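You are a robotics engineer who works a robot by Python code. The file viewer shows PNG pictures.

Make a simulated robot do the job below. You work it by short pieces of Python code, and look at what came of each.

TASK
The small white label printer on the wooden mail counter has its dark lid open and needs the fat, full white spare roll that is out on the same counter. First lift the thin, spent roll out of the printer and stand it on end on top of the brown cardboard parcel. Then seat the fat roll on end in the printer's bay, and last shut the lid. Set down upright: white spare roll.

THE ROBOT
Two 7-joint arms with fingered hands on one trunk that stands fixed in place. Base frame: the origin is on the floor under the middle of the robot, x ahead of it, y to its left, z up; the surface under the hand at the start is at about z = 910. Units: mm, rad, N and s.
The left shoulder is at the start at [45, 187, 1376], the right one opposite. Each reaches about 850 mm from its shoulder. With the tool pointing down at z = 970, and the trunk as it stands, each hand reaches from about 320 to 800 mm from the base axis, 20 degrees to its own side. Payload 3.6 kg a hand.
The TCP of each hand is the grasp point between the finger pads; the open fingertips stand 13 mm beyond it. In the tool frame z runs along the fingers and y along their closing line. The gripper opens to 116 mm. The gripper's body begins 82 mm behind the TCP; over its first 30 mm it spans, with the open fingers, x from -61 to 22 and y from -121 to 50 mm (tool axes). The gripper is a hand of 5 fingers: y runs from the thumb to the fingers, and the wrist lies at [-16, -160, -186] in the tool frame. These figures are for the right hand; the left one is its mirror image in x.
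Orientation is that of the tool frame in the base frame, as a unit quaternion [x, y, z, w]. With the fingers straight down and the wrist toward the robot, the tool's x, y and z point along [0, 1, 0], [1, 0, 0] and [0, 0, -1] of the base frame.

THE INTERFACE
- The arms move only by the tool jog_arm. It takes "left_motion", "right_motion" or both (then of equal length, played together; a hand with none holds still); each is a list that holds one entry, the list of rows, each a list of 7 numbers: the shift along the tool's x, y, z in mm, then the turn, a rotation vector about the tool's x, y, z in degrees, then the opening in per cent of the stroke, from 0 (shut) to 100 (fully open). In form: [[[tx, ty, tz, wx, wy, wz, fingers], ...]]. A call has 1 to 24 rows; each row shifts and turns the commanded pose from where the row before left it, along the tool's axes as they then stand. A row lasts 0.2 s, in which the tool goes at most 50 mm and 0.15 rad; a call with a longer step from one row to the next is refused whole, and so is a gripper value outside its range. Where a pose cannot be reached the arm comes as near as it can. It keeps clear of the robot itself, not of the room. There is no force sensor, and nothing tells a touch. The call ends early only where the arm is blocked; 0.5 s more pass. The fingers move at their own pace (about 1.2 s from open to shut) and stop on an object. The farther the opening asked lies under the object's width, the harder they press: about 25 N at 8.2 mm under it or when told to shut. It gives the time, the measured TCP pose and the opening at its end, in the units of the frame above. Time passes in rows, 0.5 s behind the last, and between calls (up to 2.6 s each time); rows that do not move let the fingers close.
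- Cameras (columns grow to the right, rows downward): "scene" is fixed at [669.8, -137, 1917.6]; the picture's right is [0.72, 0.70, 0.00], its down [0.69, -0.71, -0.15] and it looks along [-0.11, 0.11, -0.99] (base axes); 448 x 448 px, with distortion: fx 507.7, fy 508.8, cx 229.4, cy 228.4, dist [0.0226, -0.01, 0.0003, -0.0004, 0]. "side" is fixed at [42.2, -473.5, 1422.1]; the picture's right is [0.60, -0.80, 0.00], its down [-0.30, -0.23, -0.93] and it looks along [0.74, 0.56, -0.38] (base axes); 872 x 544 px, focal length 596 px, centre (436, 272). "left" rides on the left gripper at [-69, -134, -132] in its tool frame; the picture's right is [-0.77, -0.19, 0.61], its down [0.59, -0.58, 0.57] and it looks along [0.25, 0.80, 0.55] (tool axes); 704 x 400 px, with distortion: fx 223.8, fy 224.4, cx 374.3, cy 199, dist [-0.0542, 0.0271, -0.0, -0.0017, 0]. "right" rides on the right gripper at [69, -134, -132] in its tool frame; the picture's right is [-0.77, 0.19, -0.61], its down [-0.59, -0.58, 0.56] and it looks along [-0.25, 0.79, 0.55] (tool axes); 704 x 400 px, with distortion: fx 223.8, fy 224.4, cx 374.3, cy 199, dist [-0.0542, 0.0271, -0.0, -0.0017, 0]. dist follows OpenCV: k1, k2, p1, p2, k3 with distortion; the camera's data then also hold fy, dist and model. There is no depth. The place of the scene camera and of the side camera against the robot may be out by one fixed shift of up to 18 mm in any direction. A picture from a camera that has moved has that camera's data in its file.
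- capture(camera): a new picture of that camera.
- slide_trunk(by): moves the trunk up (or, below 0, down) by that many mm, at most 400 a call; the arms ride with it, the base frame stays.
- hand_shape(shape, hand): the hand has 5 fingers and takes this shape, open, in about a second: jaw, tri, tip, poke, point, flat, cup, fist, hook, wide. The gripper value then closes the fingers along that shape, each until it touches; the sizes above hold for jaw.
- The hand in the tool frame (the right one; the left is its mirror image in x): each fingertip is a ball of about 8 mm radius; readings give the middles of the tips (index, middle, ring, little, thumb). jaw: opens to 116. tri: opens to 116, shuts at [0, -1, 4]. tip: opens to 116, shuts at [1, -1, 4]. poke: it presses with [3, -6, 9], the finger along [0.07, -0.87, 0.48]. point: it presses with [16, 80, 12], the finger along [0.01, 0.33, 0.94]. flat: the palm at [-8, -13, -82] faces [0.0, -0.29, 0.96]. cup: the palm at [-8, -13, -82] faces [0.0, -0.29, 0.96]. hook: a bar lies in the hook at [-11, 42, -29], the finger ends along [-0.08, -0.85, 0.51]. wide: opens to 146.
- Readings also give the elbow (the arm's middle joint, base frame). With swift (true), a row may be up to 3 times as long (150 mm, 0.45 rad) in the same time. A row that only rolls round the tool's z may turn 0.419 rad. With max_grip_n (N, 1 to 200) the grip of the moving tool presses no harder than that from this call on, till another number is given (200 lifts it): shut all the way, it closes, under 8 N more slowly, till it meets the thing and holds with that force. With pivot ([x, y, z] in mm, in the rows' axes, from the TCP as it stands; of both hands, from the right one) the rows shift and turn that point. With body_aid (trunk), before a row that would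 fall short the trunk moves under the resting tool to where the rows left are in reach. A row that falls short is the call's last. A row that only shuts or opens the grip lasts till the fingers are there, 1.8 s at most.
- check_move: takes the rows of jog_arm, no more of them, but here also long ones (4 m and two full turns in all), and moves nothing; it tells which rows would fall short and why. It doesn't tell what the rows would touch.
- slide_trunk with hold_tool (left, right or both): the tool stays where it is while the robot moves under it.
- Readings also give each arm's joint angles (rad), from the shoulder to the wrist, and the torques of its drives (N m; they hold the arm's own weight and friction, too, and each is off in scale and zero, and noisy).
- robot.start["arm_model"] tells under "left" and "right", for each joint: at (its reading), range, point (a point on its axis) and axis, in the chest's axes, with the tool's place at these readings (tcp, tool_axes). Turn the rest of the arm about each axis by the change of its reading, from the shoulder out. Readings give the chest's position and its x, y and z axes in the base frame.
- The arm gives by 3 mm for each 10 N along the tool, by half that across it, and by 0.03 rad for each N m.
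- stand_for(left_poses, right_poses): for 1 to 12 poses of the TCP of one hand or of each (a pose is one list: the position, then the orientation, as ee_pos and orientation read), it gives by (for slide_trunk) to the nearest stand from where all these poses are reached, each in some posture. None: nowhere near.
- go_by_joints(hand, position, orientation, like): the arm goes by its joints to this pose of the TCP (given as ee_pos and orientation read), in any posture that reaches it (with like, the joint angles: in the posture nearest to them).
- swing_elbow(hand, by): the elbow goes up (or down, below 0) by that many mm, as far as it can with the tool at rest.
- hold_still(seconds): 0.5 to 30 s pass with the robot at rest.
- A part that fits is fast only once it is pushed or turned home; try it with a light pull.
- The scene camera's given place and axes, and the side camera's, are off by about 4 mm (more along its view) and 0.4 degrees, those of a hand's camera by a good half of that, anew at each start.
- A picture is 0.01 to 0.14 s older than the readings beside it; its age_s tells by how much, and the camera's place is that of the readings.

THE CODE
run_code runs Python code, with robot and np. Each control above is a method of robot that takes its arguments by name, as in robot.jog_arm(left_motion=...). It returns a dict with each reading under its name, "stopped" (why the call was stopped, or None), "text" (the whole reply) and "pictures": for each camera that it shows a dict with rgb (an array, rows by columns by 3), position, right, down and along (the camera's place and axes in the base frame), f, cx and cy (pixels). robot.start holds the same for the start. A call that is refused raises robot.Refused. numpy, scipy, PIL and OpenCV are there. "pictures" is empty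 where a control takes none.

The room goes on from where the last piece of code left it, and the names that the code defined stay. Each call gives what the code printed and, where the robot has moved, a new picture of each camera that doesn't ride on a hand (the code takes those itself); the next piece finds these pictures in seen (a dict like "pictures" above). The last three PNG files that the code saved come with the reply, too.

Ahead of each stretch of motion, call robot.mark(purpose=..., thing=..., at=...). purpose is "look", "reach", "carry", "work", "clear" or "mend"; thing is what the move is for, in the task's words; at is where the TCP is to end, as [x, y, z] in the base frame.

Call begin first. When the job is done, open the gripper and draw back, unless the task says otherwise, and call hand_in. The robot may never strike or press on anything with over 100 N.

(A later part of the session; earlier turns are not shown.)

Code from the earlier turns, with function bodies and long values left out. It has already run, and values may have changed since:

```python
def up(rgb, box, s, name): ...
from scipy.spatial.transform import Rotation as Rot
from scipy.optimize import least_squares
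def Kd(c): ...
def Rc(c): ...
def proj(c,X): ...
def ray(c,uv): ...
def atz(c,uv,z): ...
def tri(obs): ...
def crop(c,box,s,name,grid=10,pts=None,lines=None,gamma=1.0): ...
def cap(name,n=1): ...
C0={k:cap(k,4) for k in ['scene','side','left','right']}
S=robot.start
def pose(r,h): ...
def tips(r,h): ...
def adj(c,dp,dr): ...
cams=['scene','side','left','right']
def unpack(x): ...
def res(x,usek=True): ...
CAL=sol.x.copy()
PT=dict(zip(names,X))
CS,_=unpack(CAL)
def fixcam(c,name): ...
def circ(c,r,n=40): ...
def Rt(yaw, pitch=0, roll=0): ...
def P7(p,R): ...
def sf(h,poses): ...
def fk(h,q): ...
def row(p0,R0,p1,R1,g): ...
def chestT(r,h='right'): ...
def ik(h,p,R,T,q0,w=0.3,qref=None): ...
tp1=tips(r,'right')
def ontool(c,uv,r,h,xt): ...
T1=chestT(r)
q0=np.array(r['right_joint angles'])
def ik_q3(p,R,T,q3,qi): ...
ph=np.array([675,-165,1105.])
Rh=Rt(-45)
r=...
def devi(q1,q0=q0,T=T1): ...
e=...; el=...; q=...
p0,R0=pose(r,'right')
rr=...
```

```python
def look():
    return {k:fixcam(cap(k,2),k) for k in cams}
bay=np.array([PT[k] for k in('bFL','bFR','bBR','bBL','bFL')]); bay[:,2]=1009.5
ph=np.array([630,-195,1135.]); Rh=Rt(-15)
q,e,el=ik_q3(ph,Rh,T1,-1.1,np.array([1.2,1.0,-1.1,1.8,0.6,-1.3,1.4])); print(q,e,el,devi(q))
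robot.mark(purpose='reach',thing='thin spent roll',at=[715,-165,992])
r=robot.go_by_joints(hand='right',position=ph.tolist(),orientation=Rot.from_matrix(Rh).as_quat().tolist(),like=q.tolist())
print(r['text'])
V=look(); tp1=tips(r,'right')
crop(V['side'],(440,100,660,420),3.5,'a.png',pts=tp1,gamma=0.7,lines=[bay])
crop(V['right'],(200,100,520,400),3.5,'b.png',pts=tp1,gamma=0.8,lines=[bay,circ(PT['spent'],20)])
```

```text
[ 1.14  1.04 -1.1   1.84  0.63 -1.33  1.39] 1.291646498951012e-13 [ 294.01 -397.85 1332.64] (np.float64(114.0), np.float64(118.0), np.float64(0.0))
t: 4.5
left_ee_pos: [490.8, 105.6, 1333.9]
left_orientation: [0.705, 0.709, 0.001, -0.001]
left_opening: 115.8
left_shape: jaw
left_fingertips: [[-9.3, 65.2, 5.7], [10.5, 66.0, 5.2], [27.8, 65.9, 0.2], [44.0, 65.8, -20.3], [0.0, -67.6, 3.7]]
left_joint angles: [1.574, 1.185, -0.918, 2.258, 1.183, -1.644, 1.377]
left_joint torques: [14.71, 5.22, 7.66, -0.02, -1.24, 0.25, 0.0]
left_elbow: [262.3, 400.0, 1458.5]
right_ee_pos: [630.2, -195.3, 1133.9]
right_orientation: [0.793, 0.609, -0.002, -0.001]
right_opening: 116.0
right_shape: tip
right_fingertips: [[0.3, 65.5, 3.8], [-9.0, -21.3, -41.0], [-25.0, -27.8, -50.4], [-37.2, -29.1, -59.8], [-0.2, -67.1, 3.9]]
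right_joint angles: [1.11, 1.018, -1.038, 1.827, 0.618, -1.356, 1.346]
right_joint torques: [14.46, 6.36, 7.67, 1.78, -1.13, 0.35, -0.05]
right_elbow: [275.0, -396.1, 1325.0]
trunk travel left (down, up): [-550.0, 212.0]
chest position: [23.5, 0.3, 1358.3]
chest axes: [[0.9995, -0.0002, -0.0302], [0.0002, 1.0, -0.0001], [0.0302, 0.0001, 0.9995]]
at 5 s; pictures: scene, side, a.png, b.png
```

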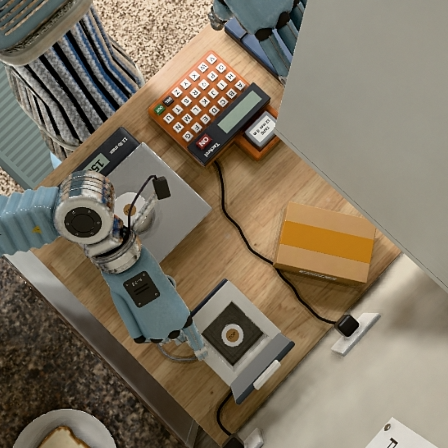

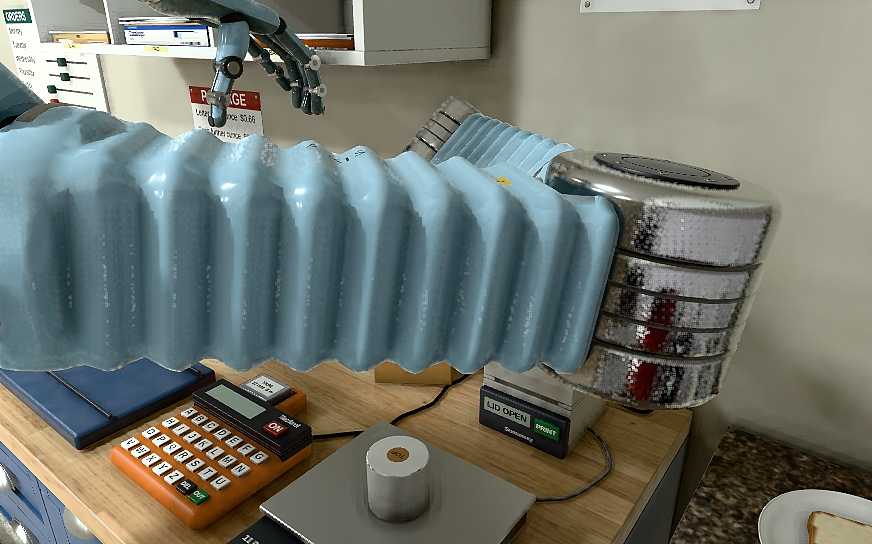

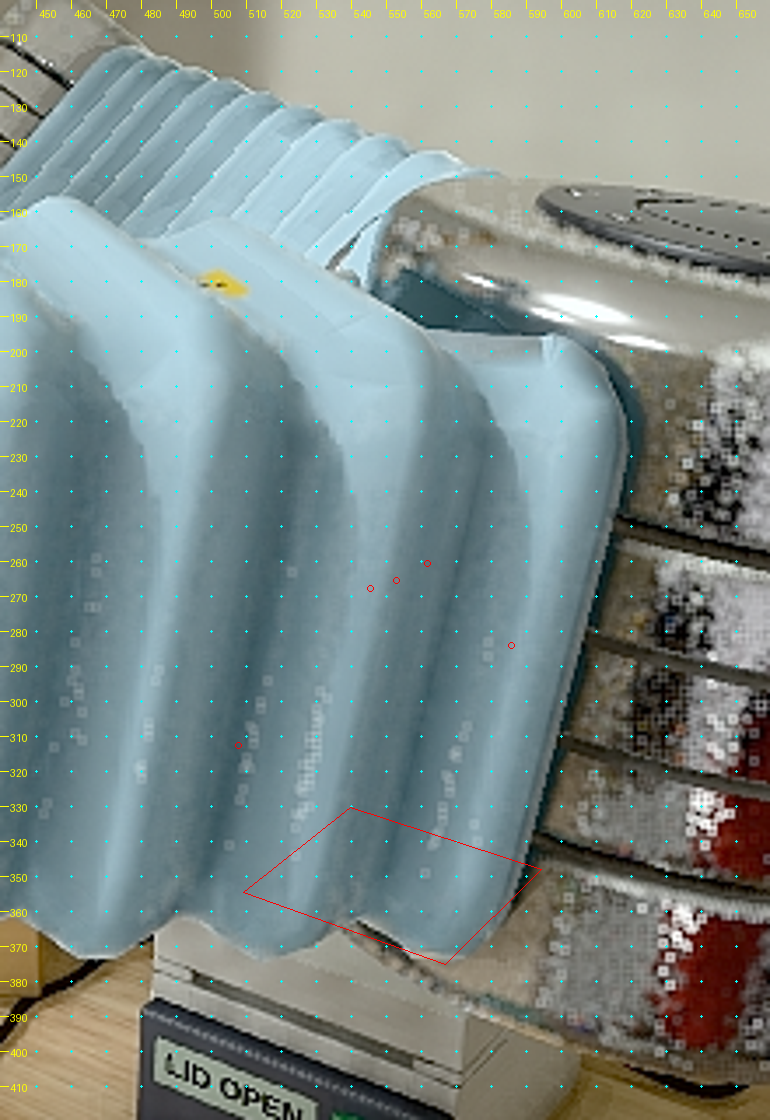

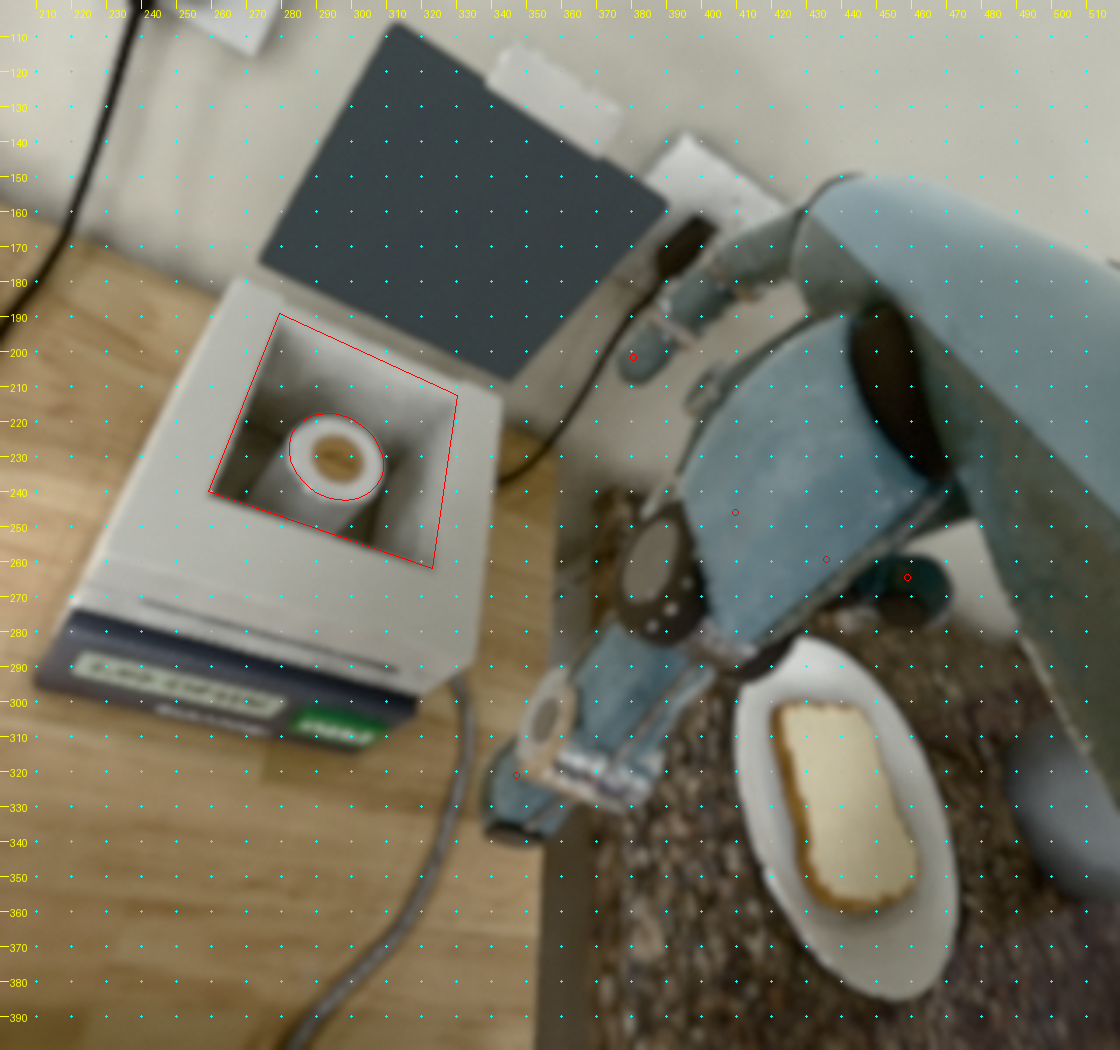

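```python
from scipy.interpolate import PchipInterpolator, CubicSpline
# hand-camera corrections kept in the camera's own frame
HC={}
for k in('left','right'):
    i=cams.index(k); d=CAL[3+6*i:9+6*i]; R_=Rc(C0[k]); HC[k]=(R_@d[:3],R_@d[3:]*1e-3)
def fixcam(c,name):
    if name in HC:
        R_=Rc(c); return adj(c,R_.T@HC[name][0],R_.T@HC[name][1])
    i=cams.index(name); d=CAL[3+6*i:9+6*i]
    return adj(c,d[:3]+CAL[:3],d[3:]*1e-3)
CMD=dict(p=ph.copy(),R=Rh.copy(),g=100.)
def G(mm): return float(np.clip(mm/116*100,0,100))
def plan(wps,v=30.,w=6.,n=None,gs=None,start=None,ease=True):
    """wps: list of (p,R); smooth path; v mm/row, w deg/row at most; gs: opening (%) per row or number"""
    st=start or CMD
    Ps=np.array([st['p']]+[np.array(p,float) for p,_ in wps]); Rs=[st['R']]+[R for _,R in wps]
    rv=np.array([Rot.from_matrix(R@st['R'].T).as_rotvec() for R in Rs])
    seg=np.maximum(np.linalg.norm(np.diff(Ps,axis=0),axis=1)/v,np.degrees(np.linalg.norm(np.diff(rv,axis=0),axis=1))/w)+1e-6
    s=np.r_[0,np.cumsum(seg)]
    f=PchipInterpolator(s,np.c_[Ps,rv])
    if n is None: n=int(np.ceil(s[-1]*1.3))+1
    u=np.linspace(0,1,n+1)[1:]
    if ease: u=0.45*u+0.55*(0.5-0.5*np.cos(np.pi*u))
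    out=[]
    for i,y in enumerate(f(u*s[-1])):
        g=st['g'] if gs is None else (gs(i,n) if callable(gs) else gs)
        out.append((y[:3],Rot.from_rotvec(y[3:]).as_matrix()@st['R'],g))
    return out
def torows(path,start=None):
    st=start or CMD; p,R=st['p'],st['R']; rows=[]
    for p1,R1,g in path: rows.append(row(p,R,p1,R1,g)); p,R=p1,R1
    return rows
def chk(path):
    rows=torows(path); out=robot.check_move(right_motion=[rows]); a=np.array(rows)
    print(len(rows),'rows, max step',np.linalg.norm(a[:,:3],axis=1).max().round(1),np.linalg.norm(a[:,3:6],axis=1).max().round(1),out['text'].split('\n')[0]); return 'every row is in reach' in out['text']
def brief(r):
    p,R=pose(r,'right')
    print('t',r['t'],'stopped',r['stopped'],'pos',p,'cmd',CMD['p'],'rot err deg',np.degrees(Rot.from_matrix(R@CMD['R'].T).as_rotvec()),'open',r['right_opening'])
    print('tips',r['right_fingertips']); print('q',r['right_joint angles'],'tau',r['right_joint torques'],'elbow',r['right_elbow'],'chest',r['chest position'])
def go(path,**kw):
    global r
    r=robot.jog_arm(right_motion=[torows(path)],**kw)
    CMD.update(p=np.array(path[-1][0]),R=path[-1][1],g=path[-1][2]); brief(r)
    if r['stopped']: print(r['text'])
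    return r
R45=Rt(-45)
chk([((715,-165,1035),R45,45),((715,-165,988),R45,45),((715,-165,1085),R45,45),((705,65,1075),Rt(10),45),((705,65,1035),Rt(10),45),((690,50,1090),Rt(10),45),((424,-136,1060),Rt(-10),45),((424,-136,1000),Rt(-10),45),((440,-136,1090),Rt(-10),45),((715,-165,1090),R45,45),((715,-165,995),R45,45)])
path=plan([((690,-170,1080),Rt(-38)),((707,-165,1038),R45)],v=25,w=5,gs=G(54))
if chk(path):
    go(path)
    V=look(); tp1=tips(r,'right')
    crop(V['side'],(470,200,660,420),5,'a.png',pts=tp1,gamma=0.7,lines=[bay])
    crop(V['right'],(270,140,470,340),5.5,'b.png',pts=tp1,gamma=0.8,lines=[bay,circ(PT['spent'],20)])
    crop(V['left'],(460,80,640,240),6,'c.png',pts=tp1,gamma=0.8,lines=[bay,circ(PT['spent'],20)])
```

```text
11 rows, max step 326.0 55.0 every row is in reach
10 rows, max step 16.6 4.0 every row is in reach
t 7.0 stopped None pos [ 704.6 -164.2 1037.7] cmd [ 707. -165. 1038.] rot err deg [-0.34  0.23 -0.08] open 54.6
tips [[0.1, 35.3, 4.7], [-8.8, -20.8, -41.0], [-26.2, -27.3, -50.9], [-37.2, -29.1, -59.8], [1.2, -37.3, 5.5]]
q [1.203, 0.447, -1.14, 1.011, 0.415, -1.471, 1.646] tau [18.08, 4.06, 4.2, 1.9, -1.34, 0.11, -0.04] elbow [339.0, -236.8, 1273.4] chest [23.7, -0.3, 1358.5]
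at 7 s; pictures: scene, side, a.png, b.png, c.png
```

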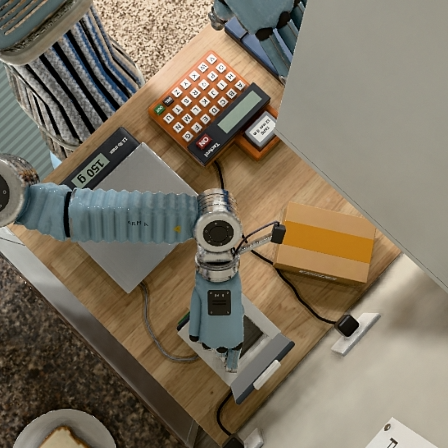

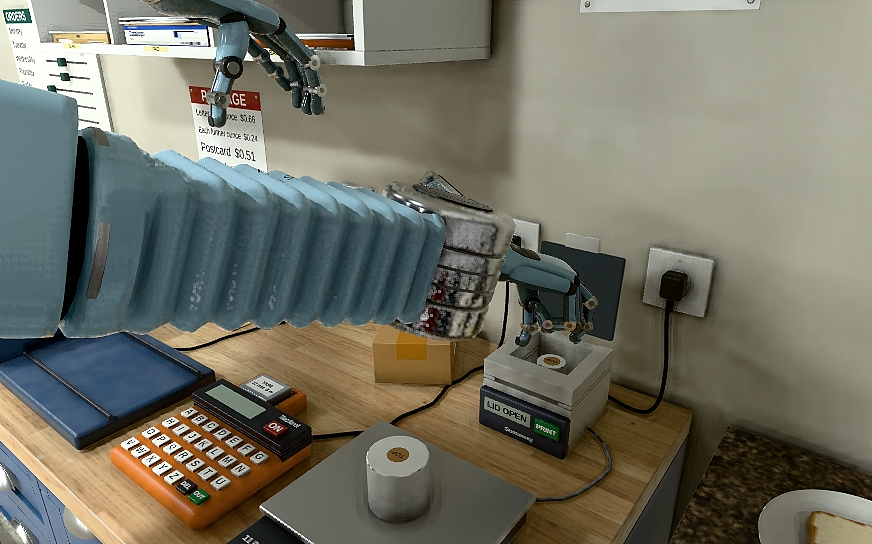

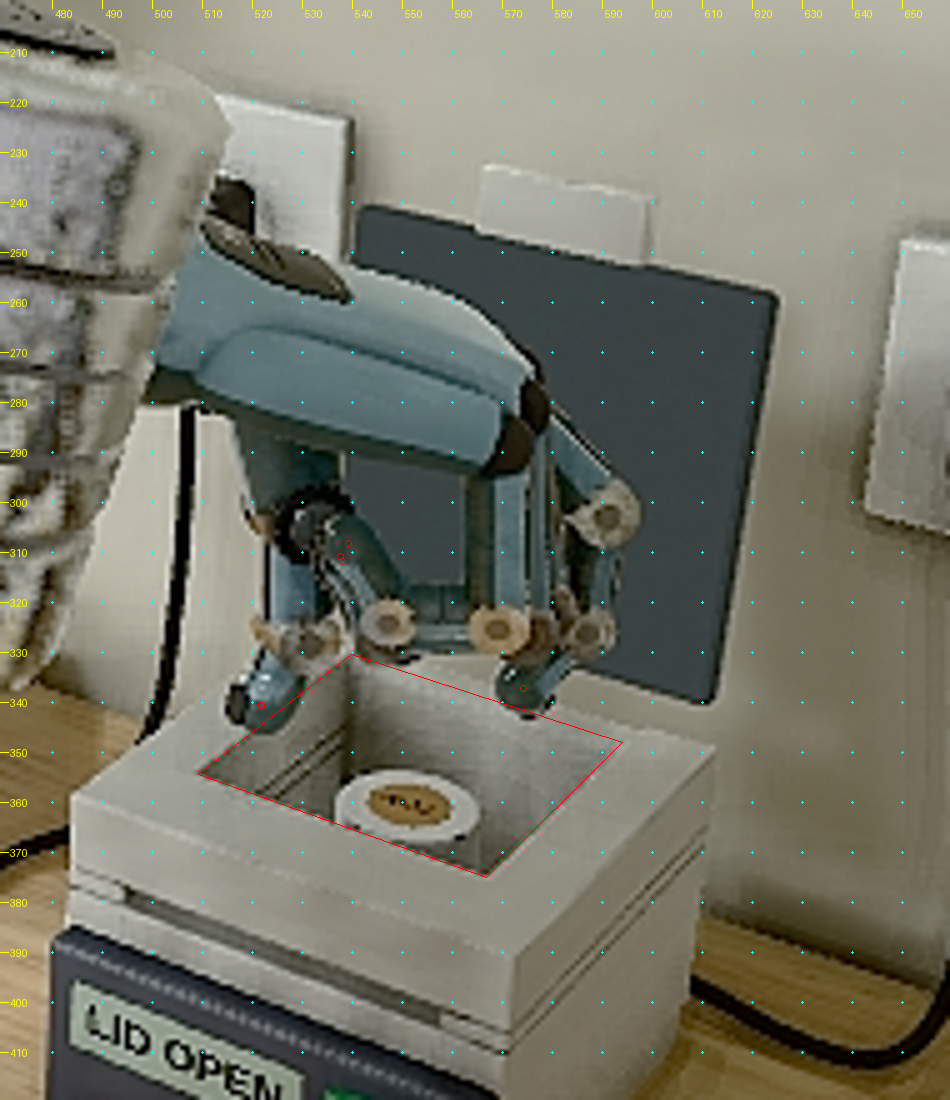

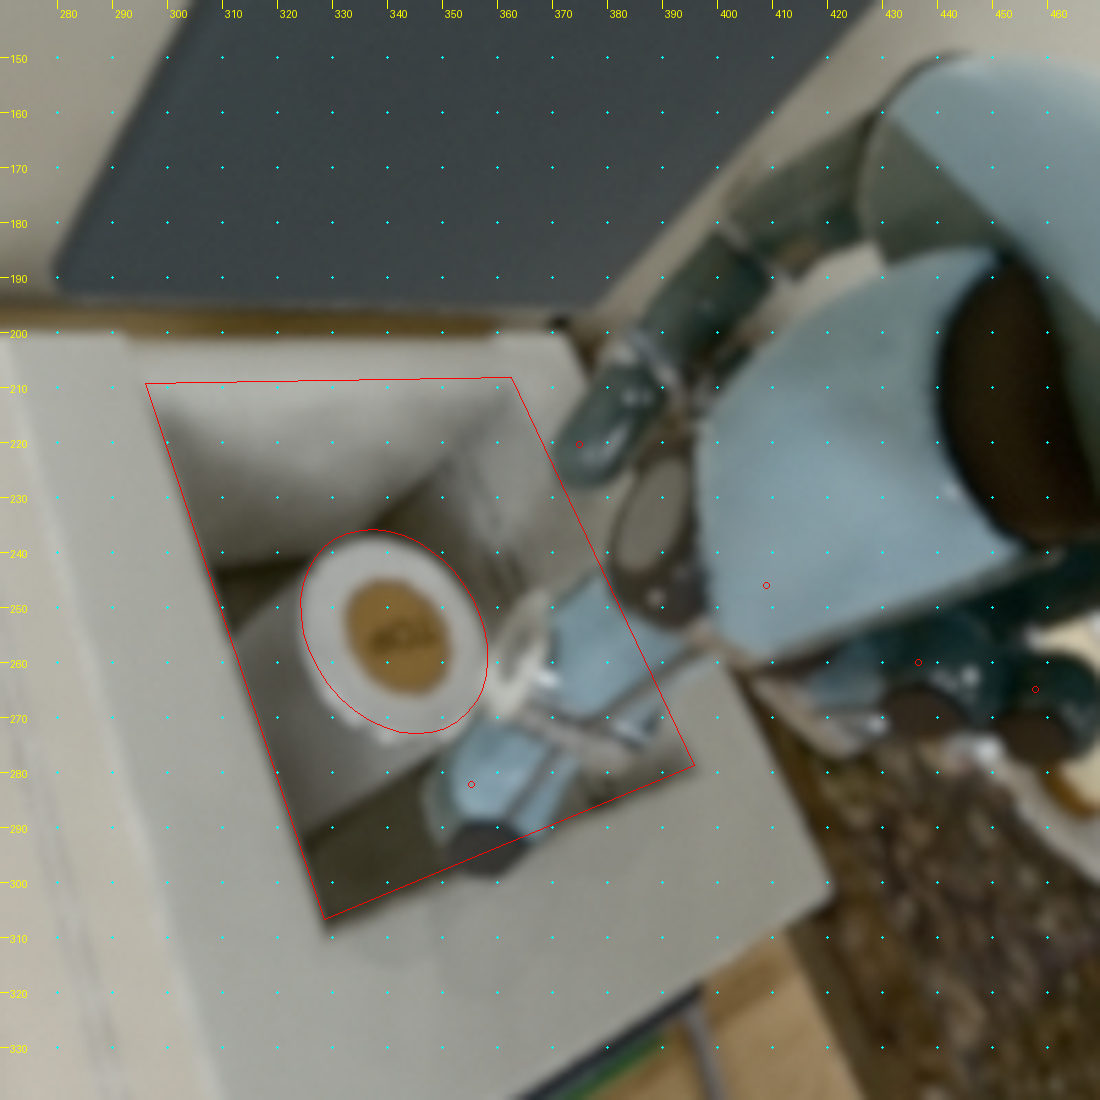

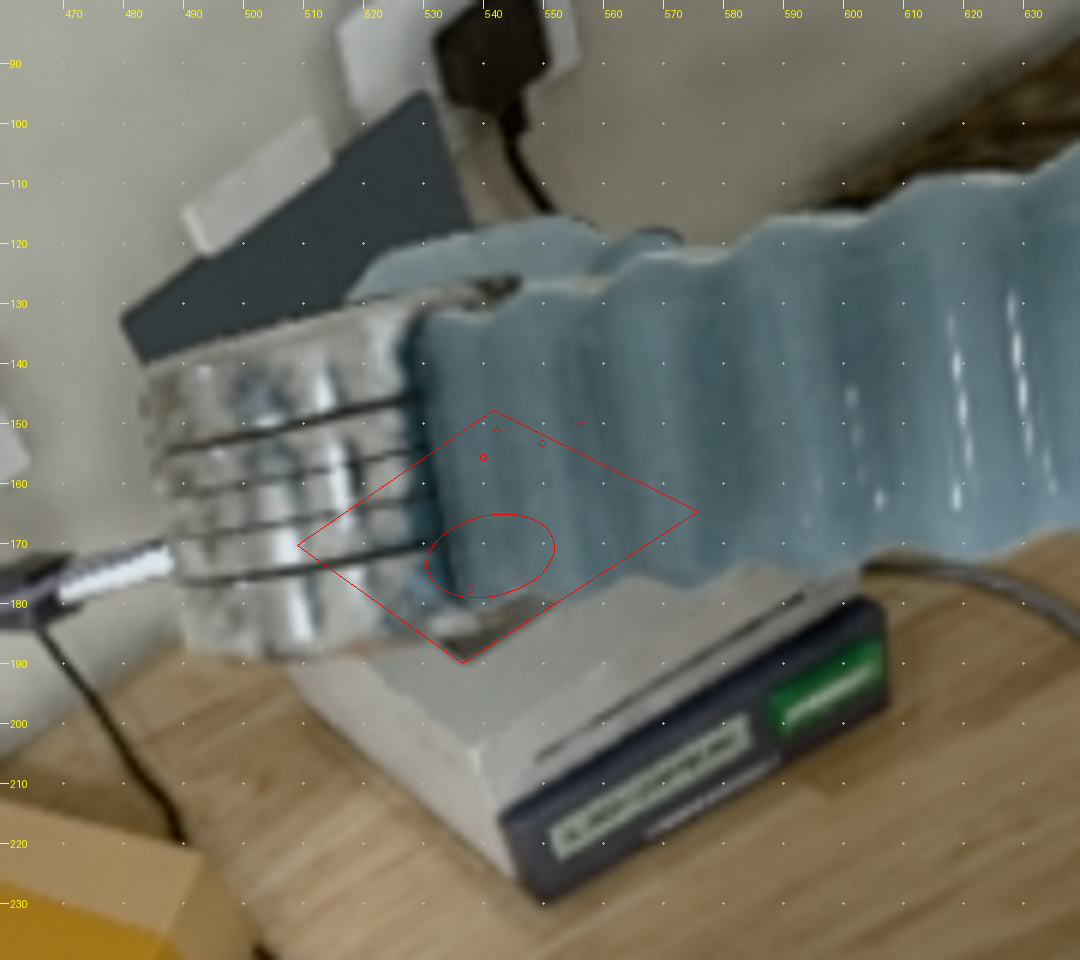

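```python
for n,uv,xt in [('PIP',(591.3,302.7),-5),('DIP',(587.3,326.5),-7),('tip',(574,337.5),0),('Ttip',(522,340),1),('litPIP',(569,325.3),-52),('litDIP',(547,324.3),-48),('TIP',(530,327),-10)]:
    print(n,ontool(V['side'],uv,r,'right',xt))
Vs=fixcam(cap('side',6),'side')
crop(Vs,(505,270,610,360),11,'a.png',pts=tp1,gamma=0.6)
crop(V['scene'],(180,290,290,400),9,'b.png',pts=tp1,gamma=0.8,lines=[bay])
# refine the roll and bay with the close hand view
print(tri([(V['right'],(342,255.5)),(CS['side'],(551.3,360.5)),(CS['scene'],(232,334.8))]))
print(atz(V['right'],(342,255.5),995.2), atz(V['right'],(329,309.5),1009.5), atz(V['right'],(296.5,211),1009.5),atz(V['right'],(422,303),1009.5))
```

```text
PIP [ -5.    52.06 -47.84]
DIP [ -7.    49.12 -14.03]
tip [ 0.   34.91  5.19]
Ttip [  1.   -37.15   4.46]
litPIP [-52.     5.78 -41.29]
litDIP [-48.   -21.19 -42.46]
TIP [-10.   -30.72 -20.15]
(array([ 713.98, -165.66,  994.93]), [[0.1, -1.2], [-0.2, 0.4], [-0.2, -0.4]])
[ 712.73 -164.8   995.2 ] [ 669.59 -122.55 1009.5 ] [ 757.62 -122.4  1009.5 ] [ 638.45 -230.59 1009.5 ]
at 7 s; pictures: a.png, b.png
```

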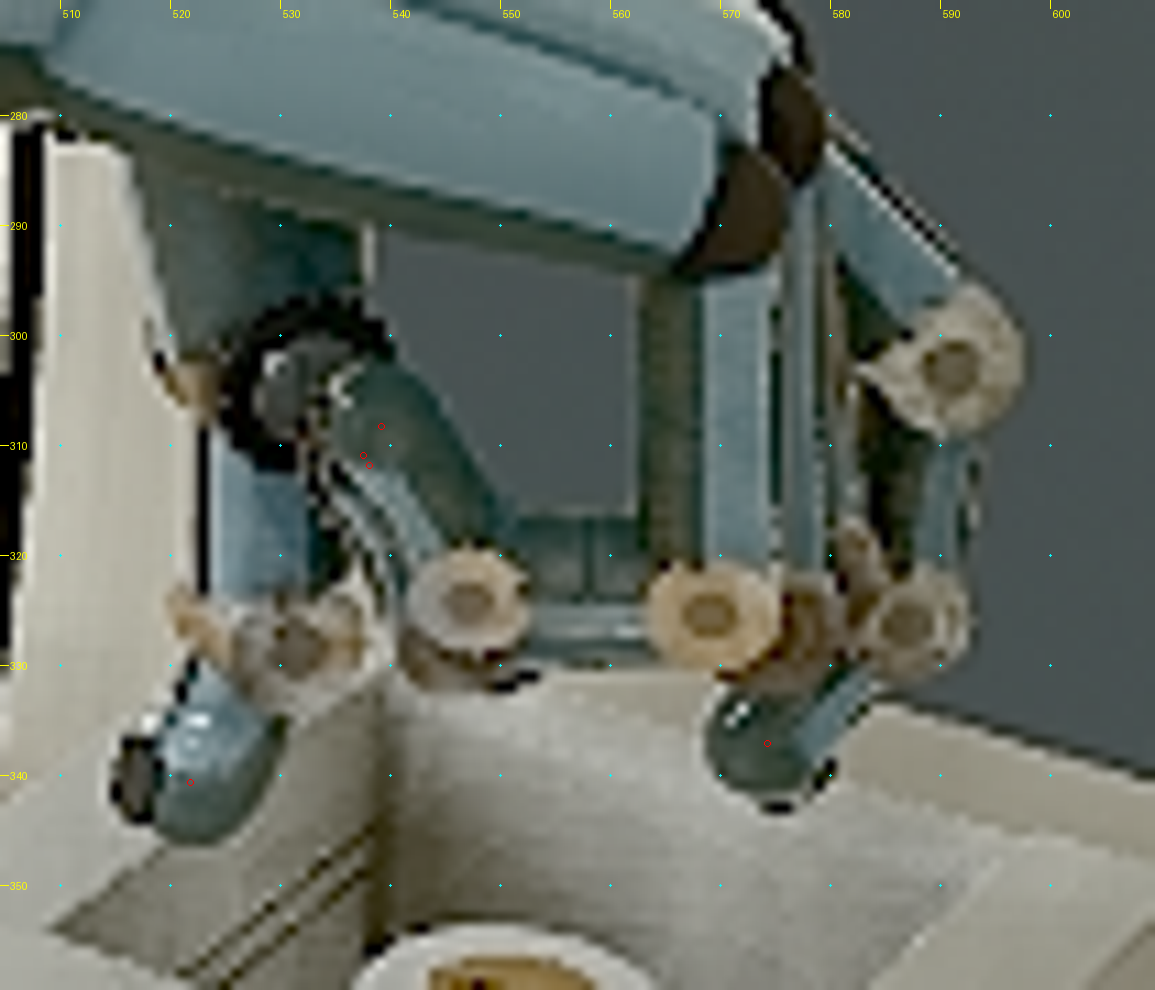

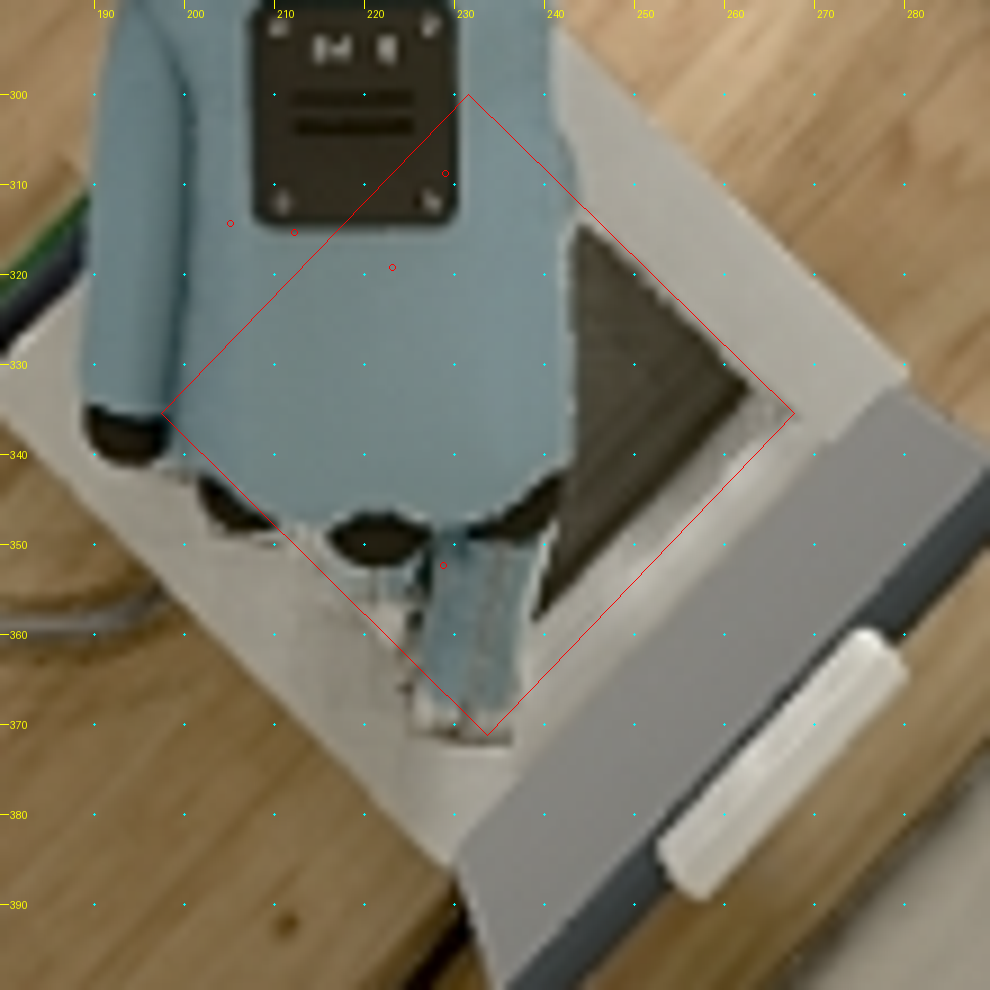

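```python
p_s,R_s=pose(S,'right'); cS=S['pictures']['right']
camoff=R_s.T@(np.array(cS['position'])-p_s); camR=Rc(cS)@R_s
def now():
    c=robot.capture(camera='right')['pictures']['right']; R=Rc(c).T@camR
    return np.array(c['position'])-R@camoff, R
pn,Rn=now(); print(camoff,pn,np.degrees(Rot.from_matrix(Rn@CMD['R'].T).as_rotvec()), pose(r,'right')[0])
print(r['pictures'].keys())
if 'right' in r['pictures']: print(r['pictures']['right']['position'], robot.capture(camera='right')['pictures']['right']['position'])
```

```text
[  69.26 -134.63 -131.99] [ 706.16 -164.89 1038.73] [-0.26  0.17 -0.15] [ 704.6 -164.2 1037.7]
dict_keys([])
at 7 s; pictures: none, as the robot has not moved
```

```python
def tipsnow(r):
    p,R=now(); return p+np.array(r['right_fingertips'])@R.T
tn=tipsnow(r)
print(proj(V['side'],tn[[0,4]]),proj(V['right'],tn[[0,4]]))
print(tri([(V['side'],(574,337.5)),(V['right'],(376,222.3))]),tn[0])
print(tri([(V['side'],(522,340)),(V['right'],(355.5,284.5))]),tn[4])
Vr=fixcam(cap('right',6),'right')
def ball(c,X,rad):
    d=X-np.array(c['position']); d/=np.linalg.norm(d); a=np.cross(d,[0,0,1]); a/=np.linalg.norm(a); b=np.cross(d,a)
    t=np.linspace(0,2*np.pi,30); return X+rad*(np.outer(np.cos(t),a)+np.outer(np.sin(t),b))
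crop(Vr,(310,195,410,315),9,'a.png',gamma=0.7,lines=[ball(Vr,tn[0],8),ball(Vr,tn[4],10),circ(PT['spent'],20),bay])
crop(Vs,(505,300,610,380),10,'b.png',gamma=0.7,lines=[ball(Vs,tn[0],8),ball(Vs,tn[4],10),circ(PT['spent'],20),bay])
```

```text
[[575.33 336.18]
 [522.87 339.62]] [[375.26 218.49]
 [355.83 279.45]]
(array([ 727.37, -189.57, 1033.34]), [[-0.1, 0.1], [0.1, -0.2]]) [ 731.11 -189.87 1034.07]
(array([ 678.03, -136.85, 1032.85]), [[-0.6, 0.4], [0.7, -1.3]]) [ 680.68 -137.63 1033.19]
at 7 s; pictures: a.png, b.png
```

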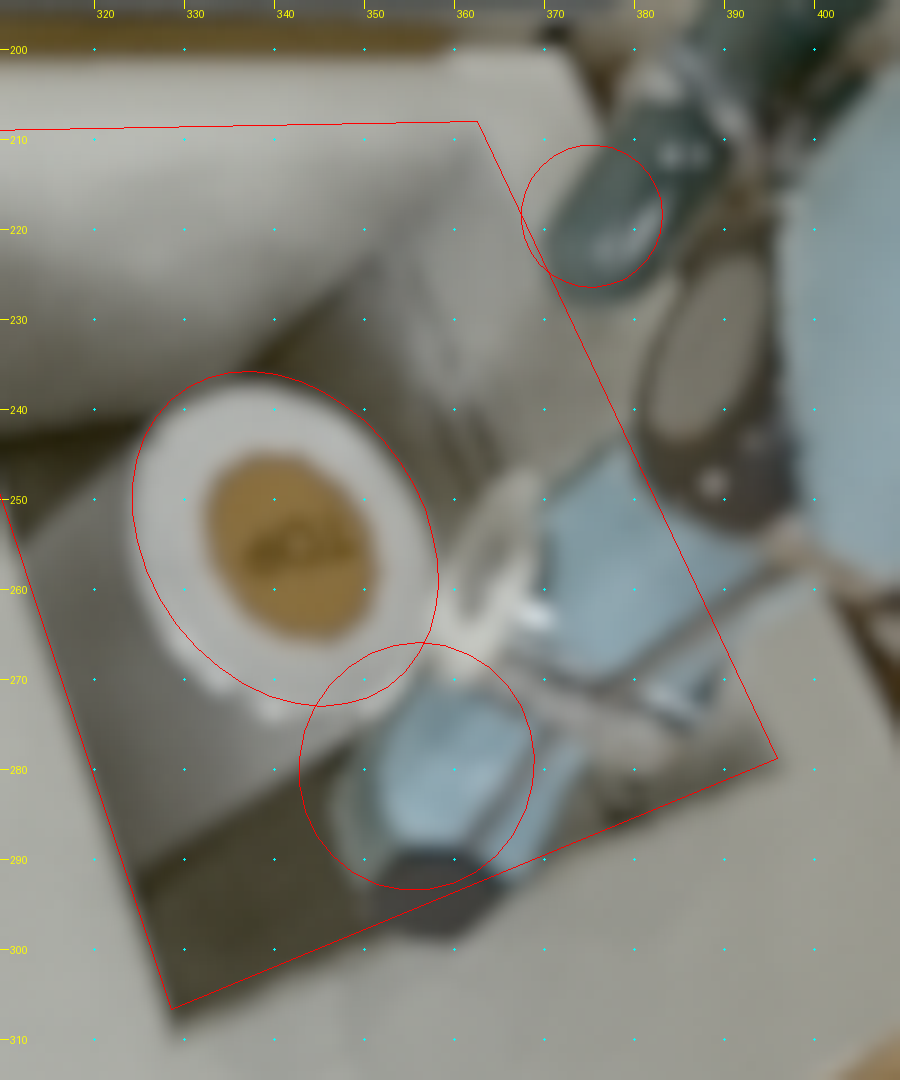

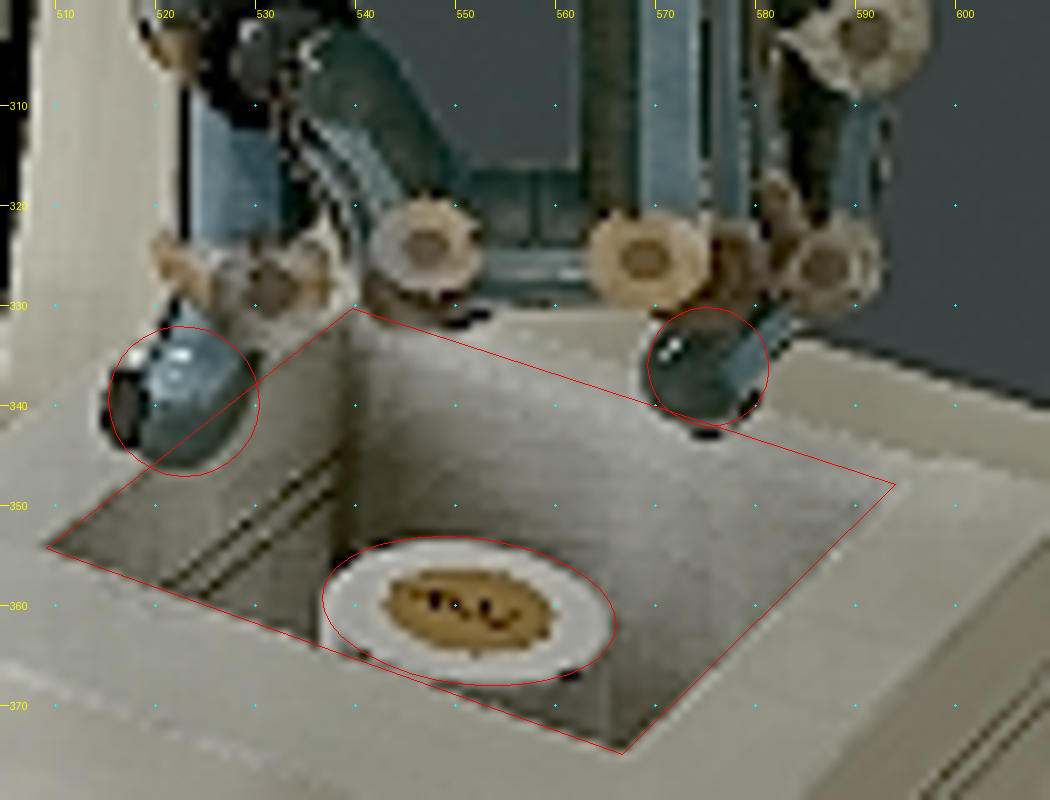

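```python
pg=np.array([713.8,-164.7,994.5])
path=plan([(pg+[-0.5,0,30],R45),(pg+[0,0,15],R45),(pg,R45)],v=8,gs=G(50))
if chk(path):
    go(path)
    V=look(); tn=tipsnow(r); print(now()[0],tn[[0,4]])
    crop(V['right'],(320,175,440,315),8,'a.png',gamma=0.7,lines=[ball(V['right'],tn[0],8),ball(V['right'],tn[4],9),circ(PT['spent'],20),bay])
    crop(V['side'],(495,290,620,395),9,'b.png',gamma=0.7,lines=[ball(V['side'],tn[0],8),ball(V['side'],tn[4],9),circ(PT['spent'],20),bay])
```

```text
9 rows, max step 6.6 0.0 every row is in reach
t 9.1 stopped None pos [ 714.6 -165.   994.1] cmd [ 713.8 -164.7  994.5] rot err deg [-0.34  0.23 -0.08] open 52.0
tips [[0.3, 33.1, 5.3], [-9.8, -20.3, -41.5], [-25.1, -26.8, -50.9], [-37.2, -29.1, -59.8], [0.0, -34.0, 5.3]]
q [1.175, 0.347, -1.154, 0.806, 0.374, -1.335, 1.648] tau [18.15, 4.23, 3.33, 2.3, -1.3, 0.02, -0.05] elbow [331.3, -208.4, 1253.0] chest [23.7, -0.4, 1358.5]
[ 715.84 -164.04  994.32] [[ 739.41 -187.28  989.02]
 [ 691.82 -139.98  989.01]]
at 9 s; pictures: scene, side, a.png, b.png
```

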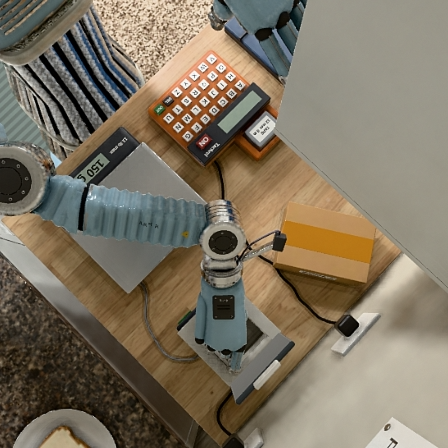

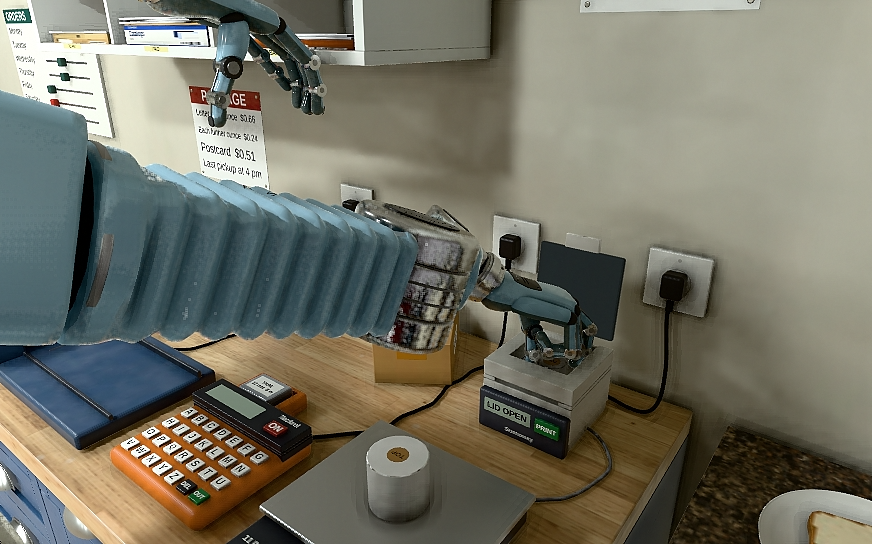

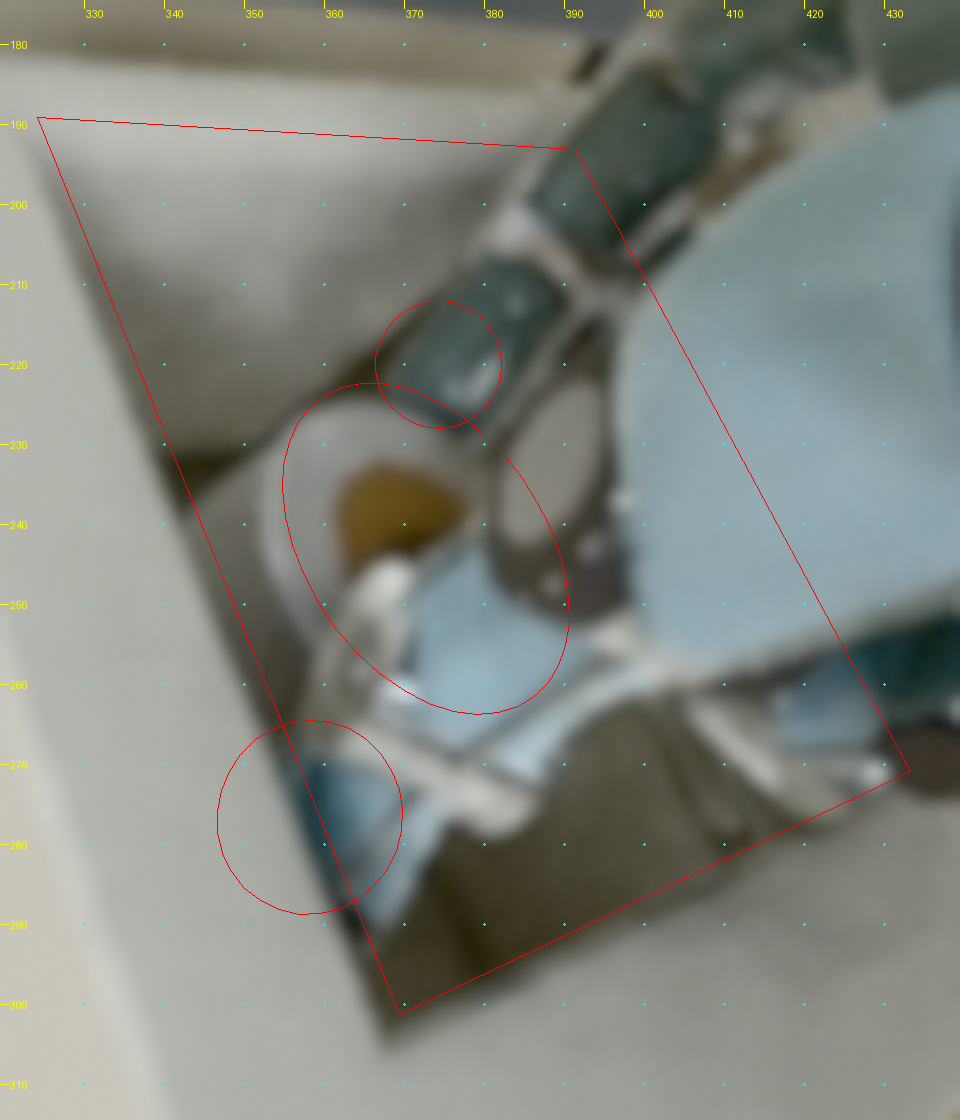

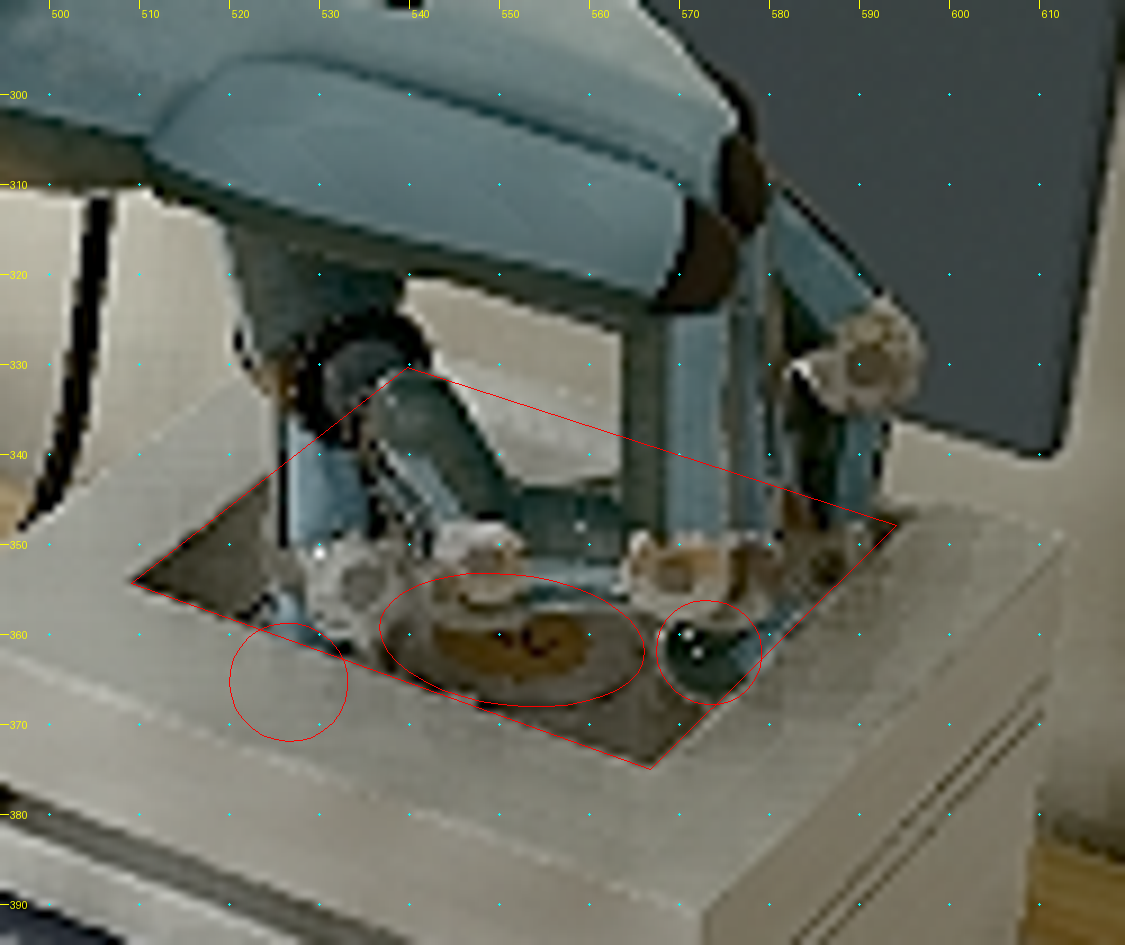

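```python
pg2=pg+[1.2,0,0]
go([(pg2,R45,0),(pg2,R45,0),(pg2,R45,0)],max_grip_n=10)
V=look(); tn=tipsnow(r); print(now()[0],tn[[0,4]])
crop(V['right'],(320,175,440,315),8,'a.png',gamma=0.7,lines=[ball(V['right'],tn[0],8),ball(V['right'],tn[4],9),circ(PT['spent'],20),bay])
crop(V['side'],(495,290,620,395),9,'b.png',gamma=0.7,lines=[ball(V['side'],tn[0],8),ball(V['side'],tn[4],9),circ(PT['spent'],20),bay])
```

```text
t 10.2 stopped None pos [ 715.4 -163.4  996. ] cmd [ 715.  -164.7  994.5] rot err deg [-0.34  0.23 -0.08] open 38.2
tips [[0.1, 25.2, 4.9], [-9.1, -20.9, -42.5], [-24.7, -28.3, -53.6], [-36.8, -29.5, -63.9], [1.2, -27.1, 4.8]]
q [1.176, 0.342, -1.154, 0.796, 0.374, -1.33, 1.648] tau [18.34, 4.25, 3.34, 2.28, -1.22, 0.04, -0.08] elbow [335.3, -208.1, 1255.0] chest [23.7, -0.3, 1358.5]
[ 716.04 -163.93  994.49] [[ 733.88 -181.74  989.6 ]
 [ 697.76 -143.9   989.67]]
at 10 s; pictures: scene, side, a.png, b.png
```

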